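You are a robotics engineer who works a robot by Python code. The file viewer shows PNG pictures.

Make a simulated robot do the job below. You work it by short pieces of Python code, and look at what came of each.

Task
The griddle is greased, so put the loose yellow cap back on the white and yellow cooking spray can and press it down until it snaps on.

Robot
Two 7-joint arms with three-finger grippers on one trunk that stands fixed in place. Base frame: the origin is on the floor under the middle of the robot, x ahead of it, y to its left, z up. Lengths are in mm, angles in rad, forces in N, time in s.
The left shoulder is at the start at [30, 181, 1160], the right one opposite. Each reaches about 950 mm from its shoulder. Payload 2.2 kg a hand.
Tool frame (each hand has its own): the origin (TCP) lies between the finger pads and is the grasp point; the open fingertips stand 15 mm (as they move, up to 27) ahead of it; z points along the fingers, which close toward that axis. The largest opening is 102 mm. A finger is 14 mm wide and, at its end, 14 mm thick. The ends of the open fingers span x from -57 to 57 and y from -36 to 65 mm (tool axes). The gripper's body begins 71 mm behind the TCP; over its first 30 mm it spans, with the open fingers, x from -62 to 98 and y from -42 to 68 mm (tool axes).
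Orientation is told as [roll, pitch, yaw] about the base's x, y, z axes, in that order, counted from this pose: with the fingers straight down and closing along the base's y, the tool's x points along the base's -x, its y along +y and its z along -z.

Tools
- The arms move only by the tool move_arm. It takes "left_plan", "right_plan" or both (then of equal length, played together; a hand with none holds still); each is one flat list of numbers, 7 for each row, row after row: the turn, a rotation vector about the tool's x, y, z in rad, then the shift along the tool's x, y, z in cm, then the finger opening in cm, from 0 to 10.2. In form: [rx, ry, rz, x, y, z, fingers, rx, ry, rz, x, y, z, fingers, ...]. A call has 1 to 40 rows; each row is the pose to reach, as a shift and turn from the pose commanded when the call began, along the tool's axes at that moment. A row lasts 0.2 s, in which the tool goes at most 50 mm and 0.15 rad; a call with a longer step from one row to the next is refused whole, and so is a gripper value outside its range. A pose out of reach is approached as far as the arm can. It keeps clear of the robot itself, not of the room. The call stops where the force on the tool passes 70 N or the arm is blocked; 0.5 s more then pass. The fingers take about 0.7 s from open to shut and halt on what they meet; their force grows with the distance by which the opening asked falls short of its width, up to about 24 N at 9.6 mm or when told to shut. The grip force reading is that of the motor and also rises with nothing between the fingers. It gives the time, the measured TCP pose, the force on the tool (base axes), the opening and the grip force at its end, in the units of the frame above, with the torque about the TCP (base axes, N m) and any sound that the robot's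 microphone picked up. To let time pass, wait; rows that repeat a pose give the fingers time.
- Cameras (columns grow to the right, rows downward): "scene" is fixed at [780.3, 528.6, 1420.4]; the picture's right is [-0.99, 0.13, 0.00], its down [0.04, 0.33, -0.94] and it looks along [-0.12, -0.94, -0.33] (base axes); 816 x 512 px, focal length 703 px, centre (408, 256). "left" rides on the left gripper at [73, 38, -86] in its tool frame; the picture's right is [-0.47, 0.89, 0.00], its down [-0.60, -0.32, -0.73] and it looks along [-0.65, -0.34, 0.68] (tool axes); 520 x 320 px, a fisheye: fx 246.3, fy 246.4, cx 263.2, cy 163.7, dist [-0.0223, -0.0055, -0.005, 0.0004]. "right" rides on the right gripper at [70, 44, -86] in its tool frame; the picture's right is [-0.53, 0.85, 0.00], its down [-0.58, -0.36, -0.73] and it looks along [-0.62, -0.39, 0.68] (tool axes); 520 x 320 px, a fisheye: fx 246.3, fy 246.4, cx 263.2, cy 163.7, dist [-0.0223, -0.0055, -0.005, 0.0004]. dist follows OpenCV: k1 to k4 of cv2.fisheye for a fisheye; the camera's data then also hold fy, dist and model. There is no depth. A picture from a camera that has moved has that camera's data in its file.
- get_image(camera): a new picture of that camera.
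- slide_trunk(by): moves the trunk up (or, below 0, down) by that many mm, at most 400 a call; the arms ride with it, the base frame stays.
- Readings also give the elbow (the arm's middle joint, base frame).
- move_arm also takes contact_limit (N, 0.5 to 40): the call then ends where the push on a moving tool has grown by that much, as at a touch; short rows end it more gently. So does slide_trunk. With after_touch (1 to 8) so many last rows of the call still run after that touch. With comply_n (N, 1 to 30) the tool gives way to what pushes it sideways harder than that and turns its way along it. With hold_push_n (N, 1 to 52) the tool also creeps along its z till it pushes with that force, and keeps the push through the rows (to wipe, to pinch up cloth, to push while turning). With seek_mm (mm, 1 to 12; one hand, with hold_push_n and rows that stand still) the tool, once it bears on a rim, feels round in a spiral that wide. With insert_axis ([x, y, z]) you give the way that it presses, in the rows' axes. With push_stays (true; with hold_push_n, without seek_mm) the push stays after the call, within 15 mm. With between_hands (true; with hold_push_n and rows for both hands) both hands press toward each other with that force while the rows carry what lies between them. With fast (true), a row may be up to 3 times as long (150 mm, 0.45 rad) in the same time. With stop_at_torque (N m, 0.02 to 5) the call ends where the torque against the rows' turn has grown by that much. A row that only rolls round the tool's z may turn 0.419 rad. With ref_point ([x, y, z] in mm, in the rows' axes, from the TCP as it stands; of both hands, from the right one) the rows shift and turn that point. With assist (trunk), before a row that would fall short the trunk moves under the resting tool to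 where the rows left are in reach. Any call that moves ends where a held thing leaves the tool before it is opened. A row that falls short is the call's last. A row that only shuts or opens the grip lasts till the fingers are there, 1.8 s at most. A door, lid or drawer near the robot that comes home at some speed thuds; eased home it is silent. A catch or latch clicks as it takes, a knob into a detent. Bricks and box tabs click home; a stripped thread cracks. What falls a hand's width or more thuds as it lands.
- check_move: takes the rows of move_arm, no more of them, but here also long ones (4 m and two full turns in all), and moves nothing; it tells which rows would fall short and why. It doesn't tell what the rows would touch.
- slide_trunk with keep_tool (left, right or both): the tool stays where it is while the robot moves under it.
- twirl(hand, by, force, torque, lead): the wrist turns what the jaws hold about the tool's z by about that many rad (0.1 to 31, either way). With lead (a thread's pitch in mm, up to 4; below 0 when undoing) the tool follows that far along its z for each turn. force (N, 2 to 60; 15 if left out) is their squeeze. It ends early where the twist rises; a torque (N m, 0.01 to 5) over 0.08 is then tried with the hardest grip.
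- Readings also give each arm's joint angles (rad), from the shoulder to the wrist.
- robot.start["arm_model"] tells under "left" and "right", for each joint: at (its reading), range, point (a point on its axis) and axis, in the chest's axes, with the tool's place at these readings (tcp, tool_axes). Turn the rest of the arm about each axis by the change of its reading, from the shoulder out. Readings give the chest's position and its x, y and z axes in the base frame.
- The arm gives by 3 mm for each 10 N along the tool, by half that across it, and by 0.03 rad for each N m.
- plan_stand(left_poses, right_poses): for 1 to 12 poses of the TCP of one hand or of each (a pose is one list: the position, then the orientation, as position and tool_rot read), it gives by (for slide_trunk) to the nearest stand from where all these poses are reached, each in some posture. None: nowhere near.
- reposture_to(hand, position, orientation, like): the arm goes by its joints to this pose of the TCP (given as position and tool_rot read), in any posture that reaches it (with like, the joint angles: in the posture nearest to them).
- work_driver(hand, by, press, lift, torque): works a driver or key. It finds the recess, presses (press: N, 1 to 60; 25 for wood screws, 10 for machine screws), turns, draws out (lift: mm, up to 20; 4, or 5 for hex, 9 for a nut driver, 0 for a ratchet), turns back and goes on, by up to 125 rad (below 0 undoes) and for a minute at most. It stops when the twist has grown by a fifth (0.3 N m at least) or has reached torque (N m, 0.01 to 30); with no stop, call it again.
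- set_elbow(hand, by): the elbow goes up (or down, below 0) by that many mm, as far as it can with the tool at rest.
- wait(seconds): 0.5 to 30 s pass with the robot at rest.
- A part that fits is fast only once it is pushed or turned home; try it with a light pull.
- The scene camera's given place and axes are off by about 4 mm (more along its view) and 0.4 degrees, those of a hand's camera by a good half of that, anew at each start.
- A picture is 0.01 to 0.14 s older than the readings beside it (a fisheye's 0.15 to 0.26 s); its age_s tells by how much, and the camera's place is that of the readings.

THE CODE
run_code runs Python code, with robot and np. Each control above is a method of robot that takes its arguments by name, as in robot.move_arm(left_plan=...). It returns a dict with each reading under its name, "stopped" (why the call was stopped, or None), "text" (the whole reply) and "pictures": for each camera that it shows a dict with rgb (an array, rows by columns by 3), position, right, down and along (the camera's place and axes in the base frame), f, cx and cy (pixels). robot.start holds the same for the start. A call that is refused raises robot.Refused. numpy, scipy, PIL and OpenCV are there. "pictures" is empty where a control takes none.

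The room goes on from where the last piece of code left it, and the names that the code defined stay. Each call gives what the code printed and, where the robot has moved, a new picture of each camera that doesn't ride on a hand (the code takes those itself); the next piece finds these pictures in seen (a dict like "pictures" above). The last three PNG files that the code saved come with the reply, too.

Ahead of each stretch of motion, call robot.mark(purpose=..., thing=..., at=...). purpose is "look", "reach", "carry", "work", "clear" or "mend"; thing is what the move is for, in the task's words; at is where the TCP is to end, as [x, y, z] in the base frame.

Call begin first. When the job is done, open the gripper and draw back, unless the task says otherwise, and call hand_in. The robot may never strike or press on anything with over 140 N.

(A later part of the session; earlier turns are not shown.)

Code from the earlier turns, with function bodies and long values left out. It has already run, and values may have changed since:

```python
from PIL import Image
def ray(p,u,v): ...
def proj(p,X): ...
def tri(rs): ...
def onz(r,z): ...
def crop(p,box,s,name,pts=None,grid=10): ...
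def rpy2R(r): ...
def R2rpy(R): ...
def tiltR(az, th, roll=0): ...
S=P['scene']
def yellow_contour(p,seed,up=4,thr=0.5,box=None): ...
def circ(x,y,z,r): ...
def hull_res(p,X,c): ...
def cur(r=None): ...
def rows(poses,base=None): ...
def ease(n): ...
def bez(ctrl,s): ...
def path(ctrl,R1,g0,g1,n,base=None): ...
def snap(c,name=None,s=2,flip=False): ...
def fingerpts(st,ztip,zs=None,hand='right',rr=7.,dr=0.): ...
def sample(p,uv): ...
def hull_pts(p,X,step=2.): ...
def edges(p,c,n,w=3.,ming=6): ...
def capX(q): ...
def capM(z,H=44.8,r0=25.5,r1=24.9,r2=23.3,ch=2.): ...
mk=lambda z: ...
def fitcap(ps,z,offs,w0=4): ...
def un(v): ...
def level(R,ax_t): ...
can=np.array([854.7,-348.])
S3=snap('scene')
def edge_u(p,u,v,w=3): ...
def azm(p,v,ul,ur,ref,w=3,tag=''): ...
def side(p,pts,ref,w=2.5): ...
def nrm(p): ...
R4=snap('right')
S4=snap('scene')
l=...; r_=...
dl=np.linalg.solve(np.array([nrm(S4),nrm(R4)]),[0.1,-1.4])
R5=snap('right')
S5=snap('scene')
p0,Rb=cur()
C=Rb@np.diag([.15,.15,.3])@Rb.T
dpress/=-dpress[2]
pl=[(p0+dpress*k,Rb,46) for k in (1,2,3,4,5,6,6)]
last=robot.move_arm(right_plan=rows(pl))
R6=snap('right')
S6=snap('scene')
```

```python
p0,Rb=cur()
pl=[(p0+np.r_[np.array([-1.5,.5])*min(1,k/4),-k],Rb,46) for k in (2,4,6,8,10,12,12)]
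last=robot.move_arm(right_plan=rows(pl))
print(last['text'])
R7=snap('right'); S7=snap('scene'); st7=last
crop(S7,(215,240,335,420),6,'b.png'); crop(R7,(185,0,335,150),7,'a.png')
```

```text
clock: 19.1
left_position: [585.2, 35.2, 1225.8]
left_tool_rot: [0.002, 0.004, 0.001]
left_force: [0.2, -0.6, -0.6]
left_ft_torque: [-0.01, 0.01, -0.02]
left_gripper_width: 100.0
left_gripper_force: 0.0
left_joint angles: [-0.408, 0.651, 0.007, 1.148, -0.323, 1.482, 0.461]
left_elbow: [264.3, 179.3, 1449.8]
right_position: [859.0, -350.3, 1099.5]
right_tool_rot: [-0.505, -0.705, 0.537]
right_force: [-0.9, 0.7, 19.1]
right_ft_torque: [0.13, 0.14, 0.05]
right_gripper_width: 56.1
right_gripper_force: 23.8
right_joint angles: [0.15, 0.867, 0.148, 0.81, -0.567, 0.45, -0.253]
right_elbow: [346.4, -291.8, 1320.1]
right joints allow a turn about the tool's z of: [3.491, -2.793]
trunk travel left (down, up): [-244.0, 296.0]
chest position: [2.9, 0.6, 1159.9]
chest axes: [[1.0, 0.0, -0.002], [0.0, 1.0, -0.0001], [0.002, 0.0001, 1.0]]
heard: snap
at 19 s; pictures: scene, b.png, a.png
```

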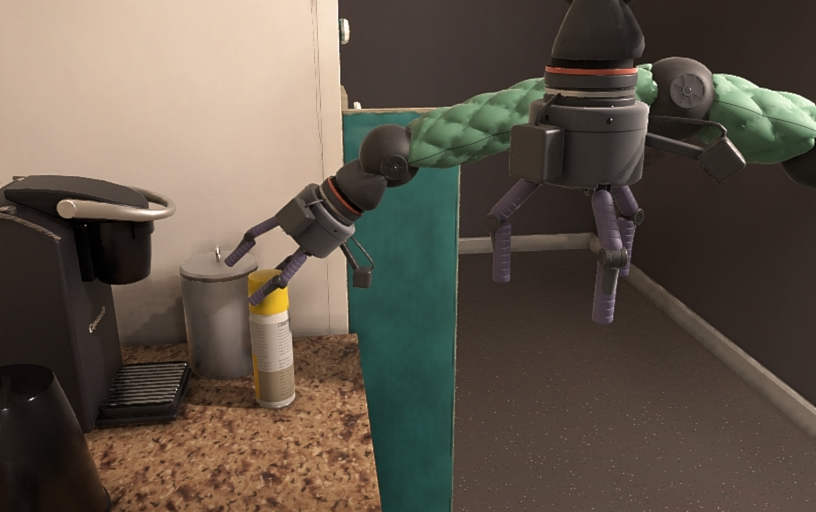

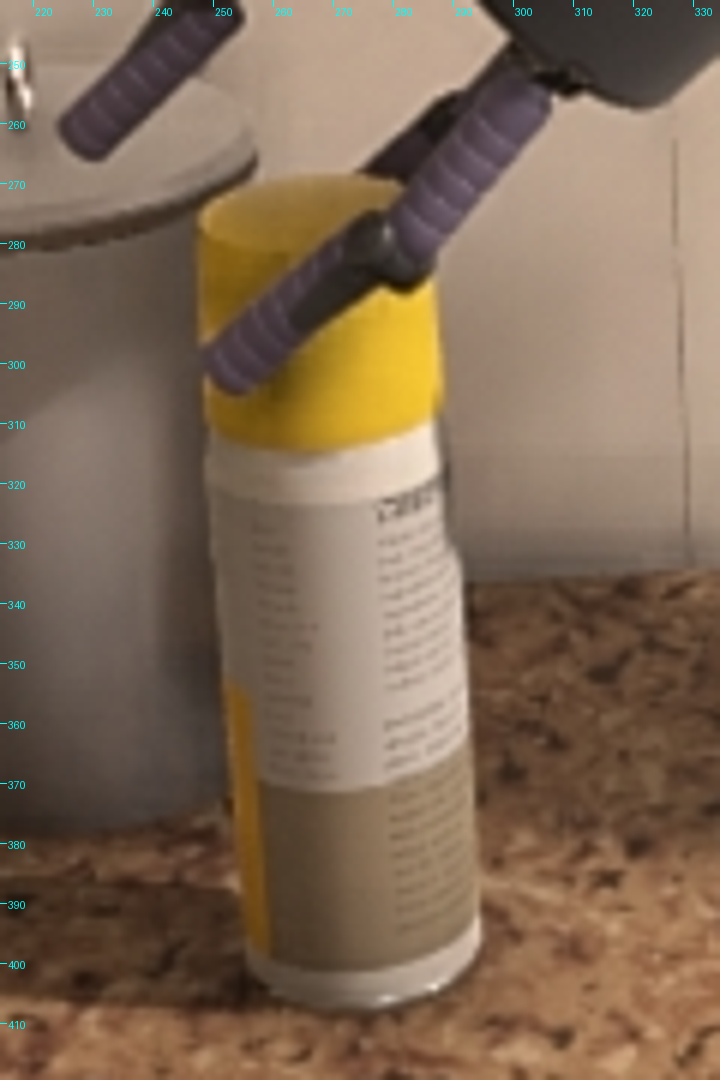

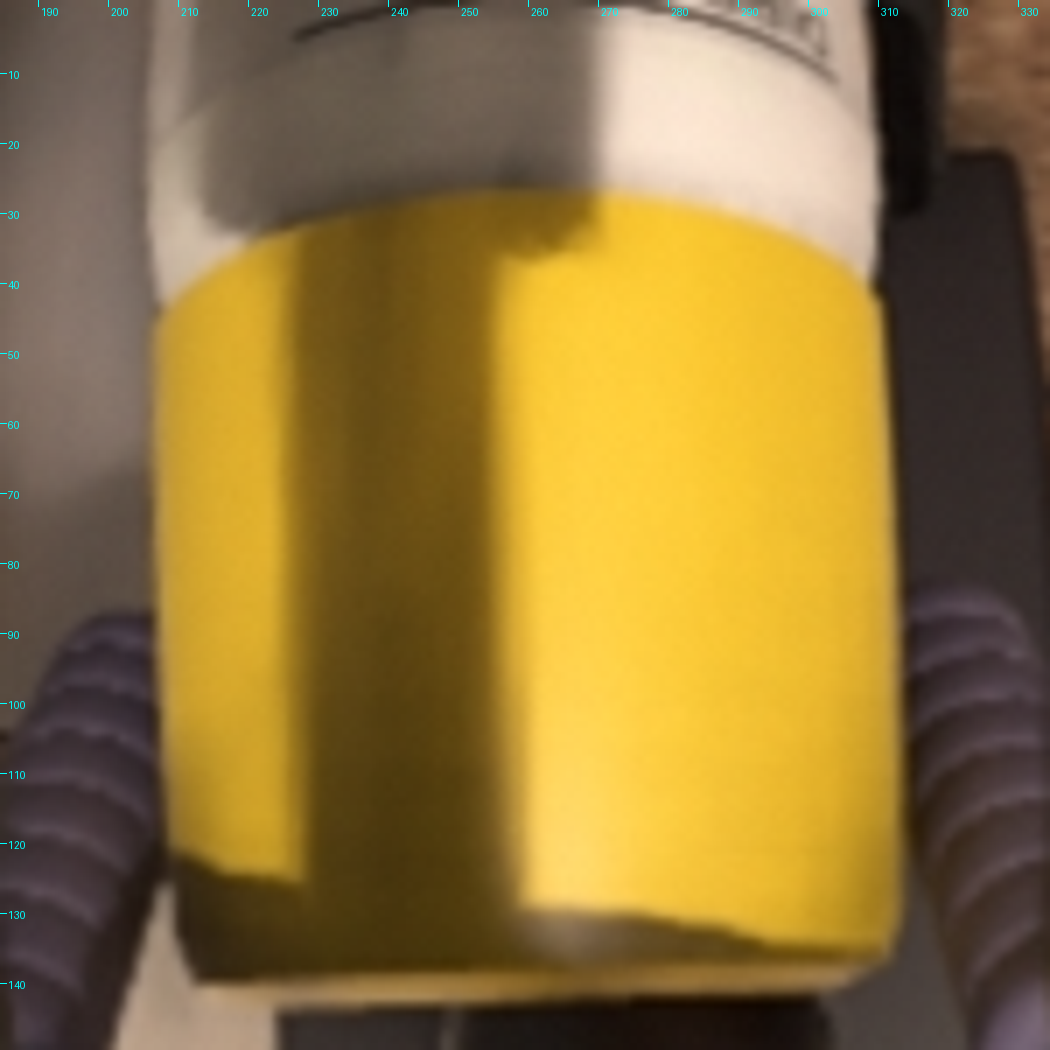

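```python
p0,Rb=cur()
robot.mark(purpose='work',thing='yellow cap',at=[float(x) for x in p0+[0,0,4]])
pl=[(p0+np.array([-.3,0,25])*s,Rb,46) for s in list(ease(7))+[1,1]]
last=robot.move_arm(right_plan=rows(pl))
print(last['text'])
R8=snap('right'); S8=snap('scene'); st8=last
a=crop(S7,(215,240,335,420),6,'b.png');b=crop(S8,(215,240,335,420),6,'b.png')
im=Image.new('RGB',(a.width*2,a.height)); im.paste(a,(0,0)); im.paste(b,(a.width,0)); im.save('b.png')
crop(R8,(185,0,335,150),7,'a.png')
```

```text
clock: 21.1
left_position: [586.3, 34.7, 1226.0]
left_tool_rot: [0.002, 0.004, 0.001]
left_force: [-0.3, 0.3, 0.2]
left_mean force: [0.18, -0.13, -0.36]
left_ft_torque: [0.0, -0.03, -0.01]
left_gripper_width: 100.0
left_gripper_force: 0.1
left_joint angles: [-0.41, 0.646, 0.009, 1.155, -0.323, 1.48, 0.463]
left_elbow: [265.0, 177.3, 1455.2]
right_position: [860.4, -349.9, 1108.7]
right_tool_rot: [-0.498, -0.693, 0.531]
right_force: [-0.6, -0.7, -1.8]
right_mean force: [-0.41, -0.42, -1.99]
right_ft_torque: [0.01, -0.03, 0.02]
right_gripper_width: 56.1
right_gripper_force: 23.6
right_joint angles: [0.141, 0.864, 0.134, 0.805, -0.55, 0.483, -0.272]
right_elbow: [347.2, -291.1, 1321.8]
right joints allow a turn about the tool's z of: [3.491, -2.618]
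trunk travel left (down, up): [-244.0, 296.0]
chest position: [4.6, -1.5, 1157.4]
chest axes: [[1.0, 0.0, -0.0043], [0.0, 1.0, 0.001], [0.0043, -0.001, 1.0]]
at 21 s; pictures: scene, b.png, a.png
```

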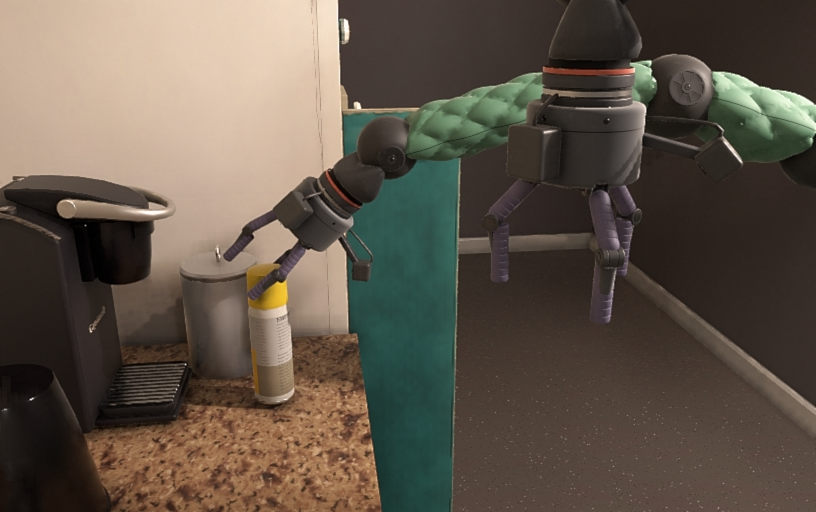

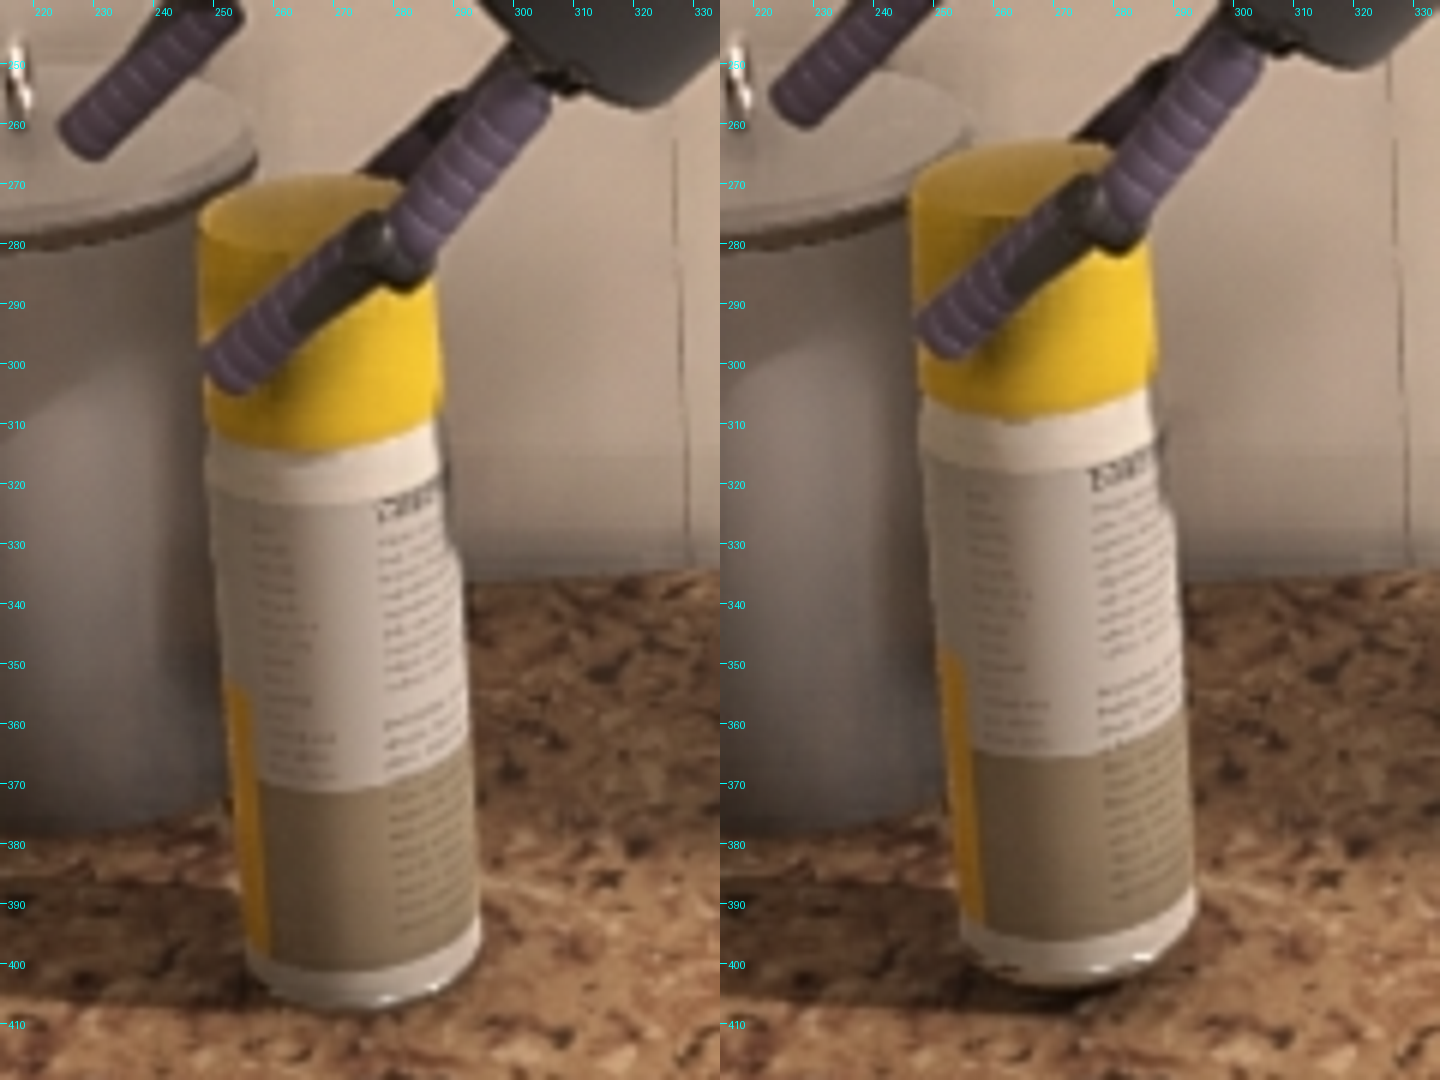

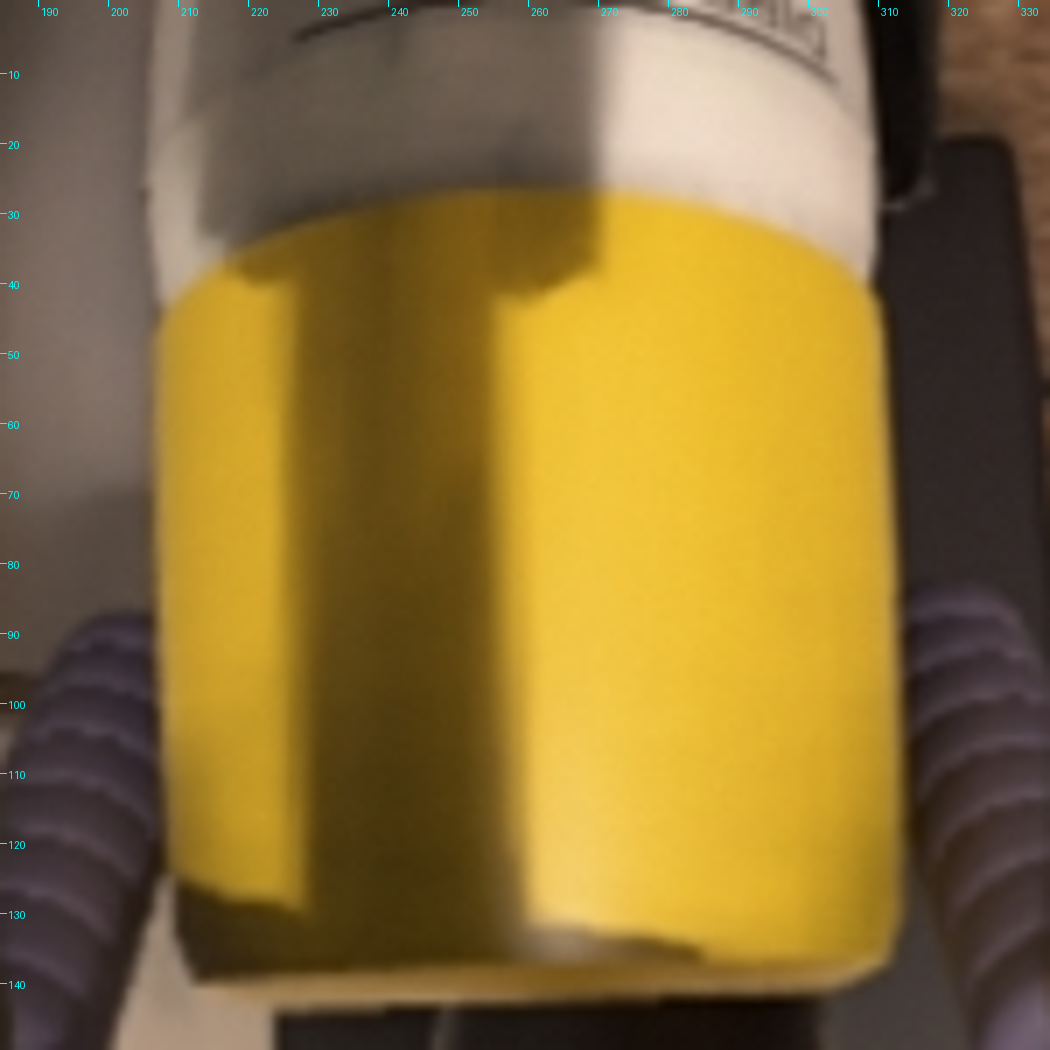

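```python
p0,Rb=cur()
robot.mark(purpose='carry',thing='cooking spray can',at=[float(x) for x in p0-[0,0,9]])
pl=[(p0+np.array([-.3,0,-10.5])*s,Rb,46) for s in ease(5)]
last=robot.move_arm(right_plan=rows(pl))
print(last['text'])
S9=snap('scene')
a=crop(S7,(215,240,335,420),6,'b.png');b=crop(S9,(215,240,335,420),6,'b.png')
im=Image.new('RGB',(a.width*2,a.height)); im.paste(a,(0,0)); im.paste(b,(a.width,0)); im.save('b.png')
```

```text
clock: 22.6
left_position: [586.0, 35.0, 1226.0]
left_tool_rot: [0.002, 0.004, 0.001]
left_force: [0.2, -0.3, 0.7]
left_ft_torque: [-0.04, 0.01, 0.01]
left_gripper_width: 100.0
left_gripper_force: 0.0
left_joint angles: [-0.408, 0.646, 0.009, 1.155, -0.323, 1.48, 0.463]
left_elbow: [265.3, 181.4, 1453.7]
right_position: [857.3, -350.1, 1101.0]
right_tool_rot: [-0.5, -0.697, 0.534]
right_force: [1.0, 0.3, 3.0]
right_ft_torque: [0.03, -0.04, -0.02]
right_gripper_width: 56.1
right_gripper_force: 24.0
right_joint angles: [0.147, 0.859, 0.15, 0.815, -0.567, 0.459, -0.253]
right_elbow: [345.6, -291.0, 1323.6]
right joints allow a turn about the tool's z of: [3.491, -2.793]
trunk travel left (down, up): [-244.0, 296.0]
chest position: [4.1, -1.3, 1157.4]
chest axes: [[1.0, 0.0, -0.0039], [0.0, 1.0, 0.0008], [0.0039, -0.0008, 1.0]]
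at 23 s; pictures: scene, b.png
```

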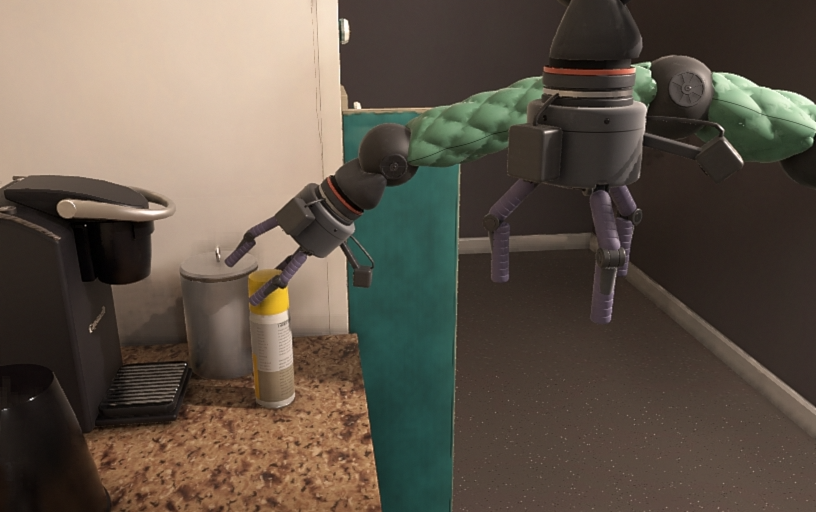

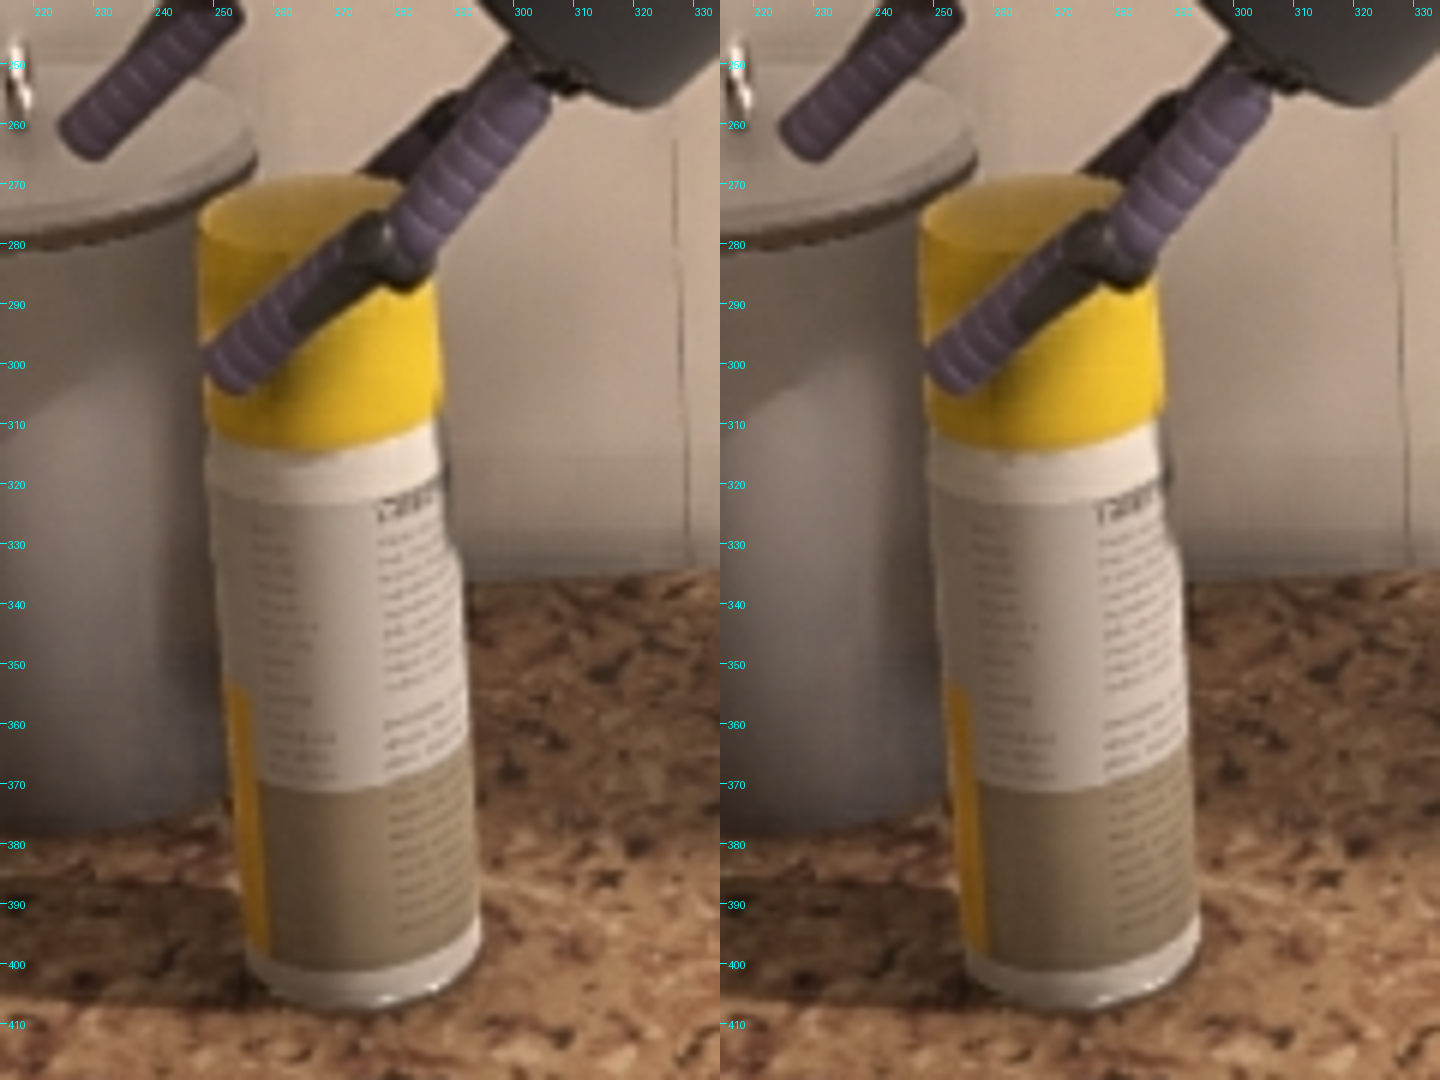

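```python
p0,Rb=cur()
Te=p0+np.array([-150,35,85.])
pl=[(p0,Rb,88)]+path([p0-90*Rb[:,2],Te],Rb,88,100,8)
print(robot.check_move(right_plan=rows(pl))['text'])
robot.mark(purpose='clear',thing='yellow cap',at=[float(x) for x in Te])
last=robot.move_arm(right_plan=rows(pl))
print(last['text'])
S10=snap('scene'); R10=snap('right','a.png',2,flip=True)
a=crop(S,(170,230,335,420),5,'b.png');b=crop(S10,(170,230,335,420),5,'b.png')
im=Image.new('RGB',(a.width*2,a.height)); im.paste(a,(0,0)); im.paste(b,(a.width,0)); im.save('b.png')
```

```text
every row is in reach
clock: 26.4
left_position: [586.3, 34.9, 1225.8]
left_tool_rot: [0.002, 0.004, 0.001]
left_force: [1.1, -0.1, -0.1]
left_ft_torque: [0.02, -0.02, 0.01]
left_gripper_width: 100.0
left_gripper_force: 0.1
left_joint angles: [-0.408, 0.649, 0.007, 1.15, -0.323, 1.482, 0.461]
left_elbow: [269.4, 176.4, 1452.5]
right_position: [708.3, -314.2, 1183.1]
right_tool_rot: [-0.504, -0.692, 0.535]
right_force: [0.0, 0.1, -0.9]
right_ft_torque: [-0.01, 0.04, 0.0]
right_gripper_width: 96.5
right_gripper_force: 0.0
right_joint angles: [0.068, 0.185, 0.464, 1.34, -0.922, 0.389, 0.157]
right_elbow: [206.6, -301.1, 1448.3]
right joints allow a turn about the tool's z of: [3.142, -3.316]
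trunk travel left (down, up): [-244.0, 296.0]
chest position: [3.4, -1.0, 1159.1]
chest axes: [[1.0, 0.0, -0.0035], [0.0, 1.0, 0.0009], [0.0035, -0.0009, 1.0]]
at 26 s; pictures: scene, a.png, b.png
```

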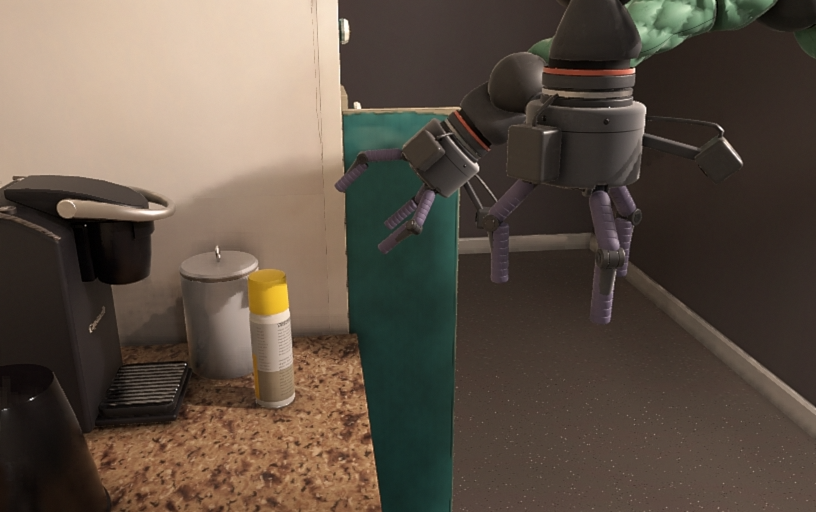

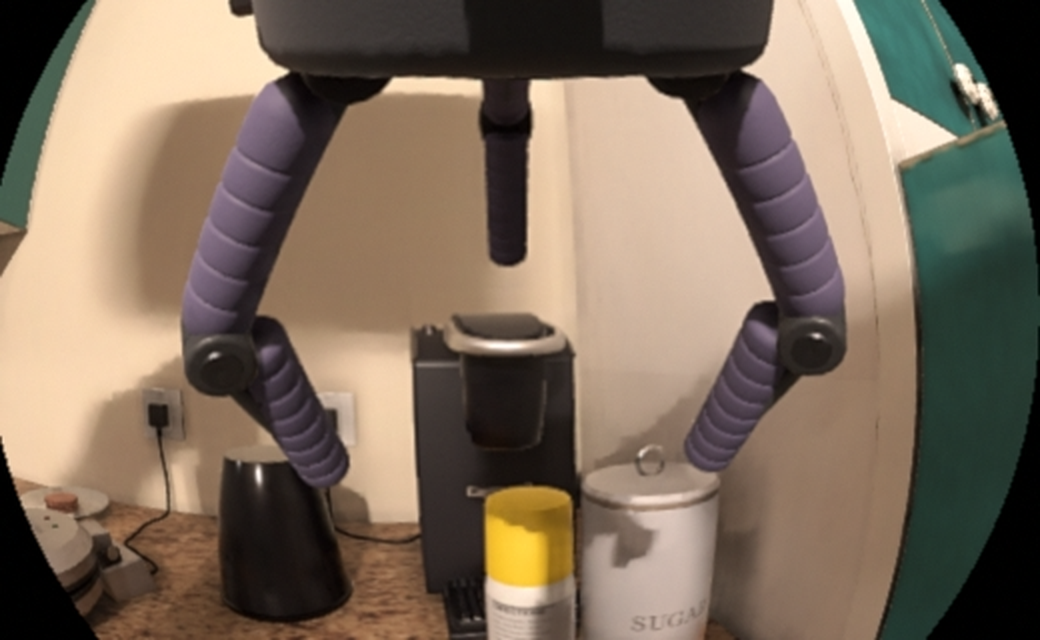

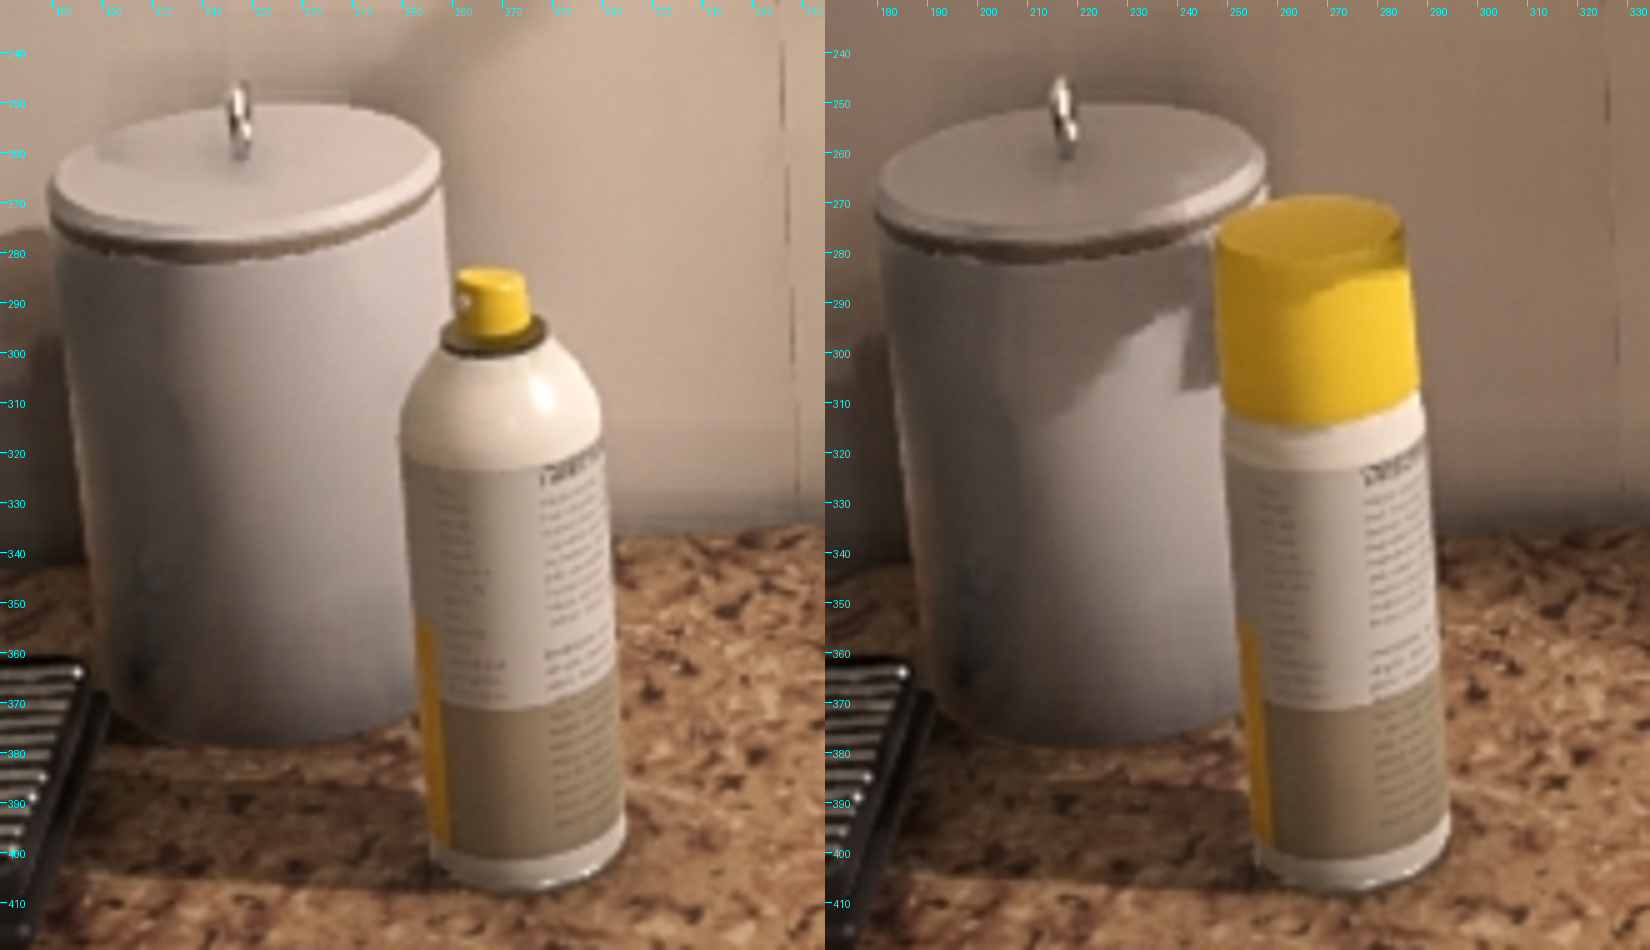

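Request:
hand_in()

```text
Handed in.
```

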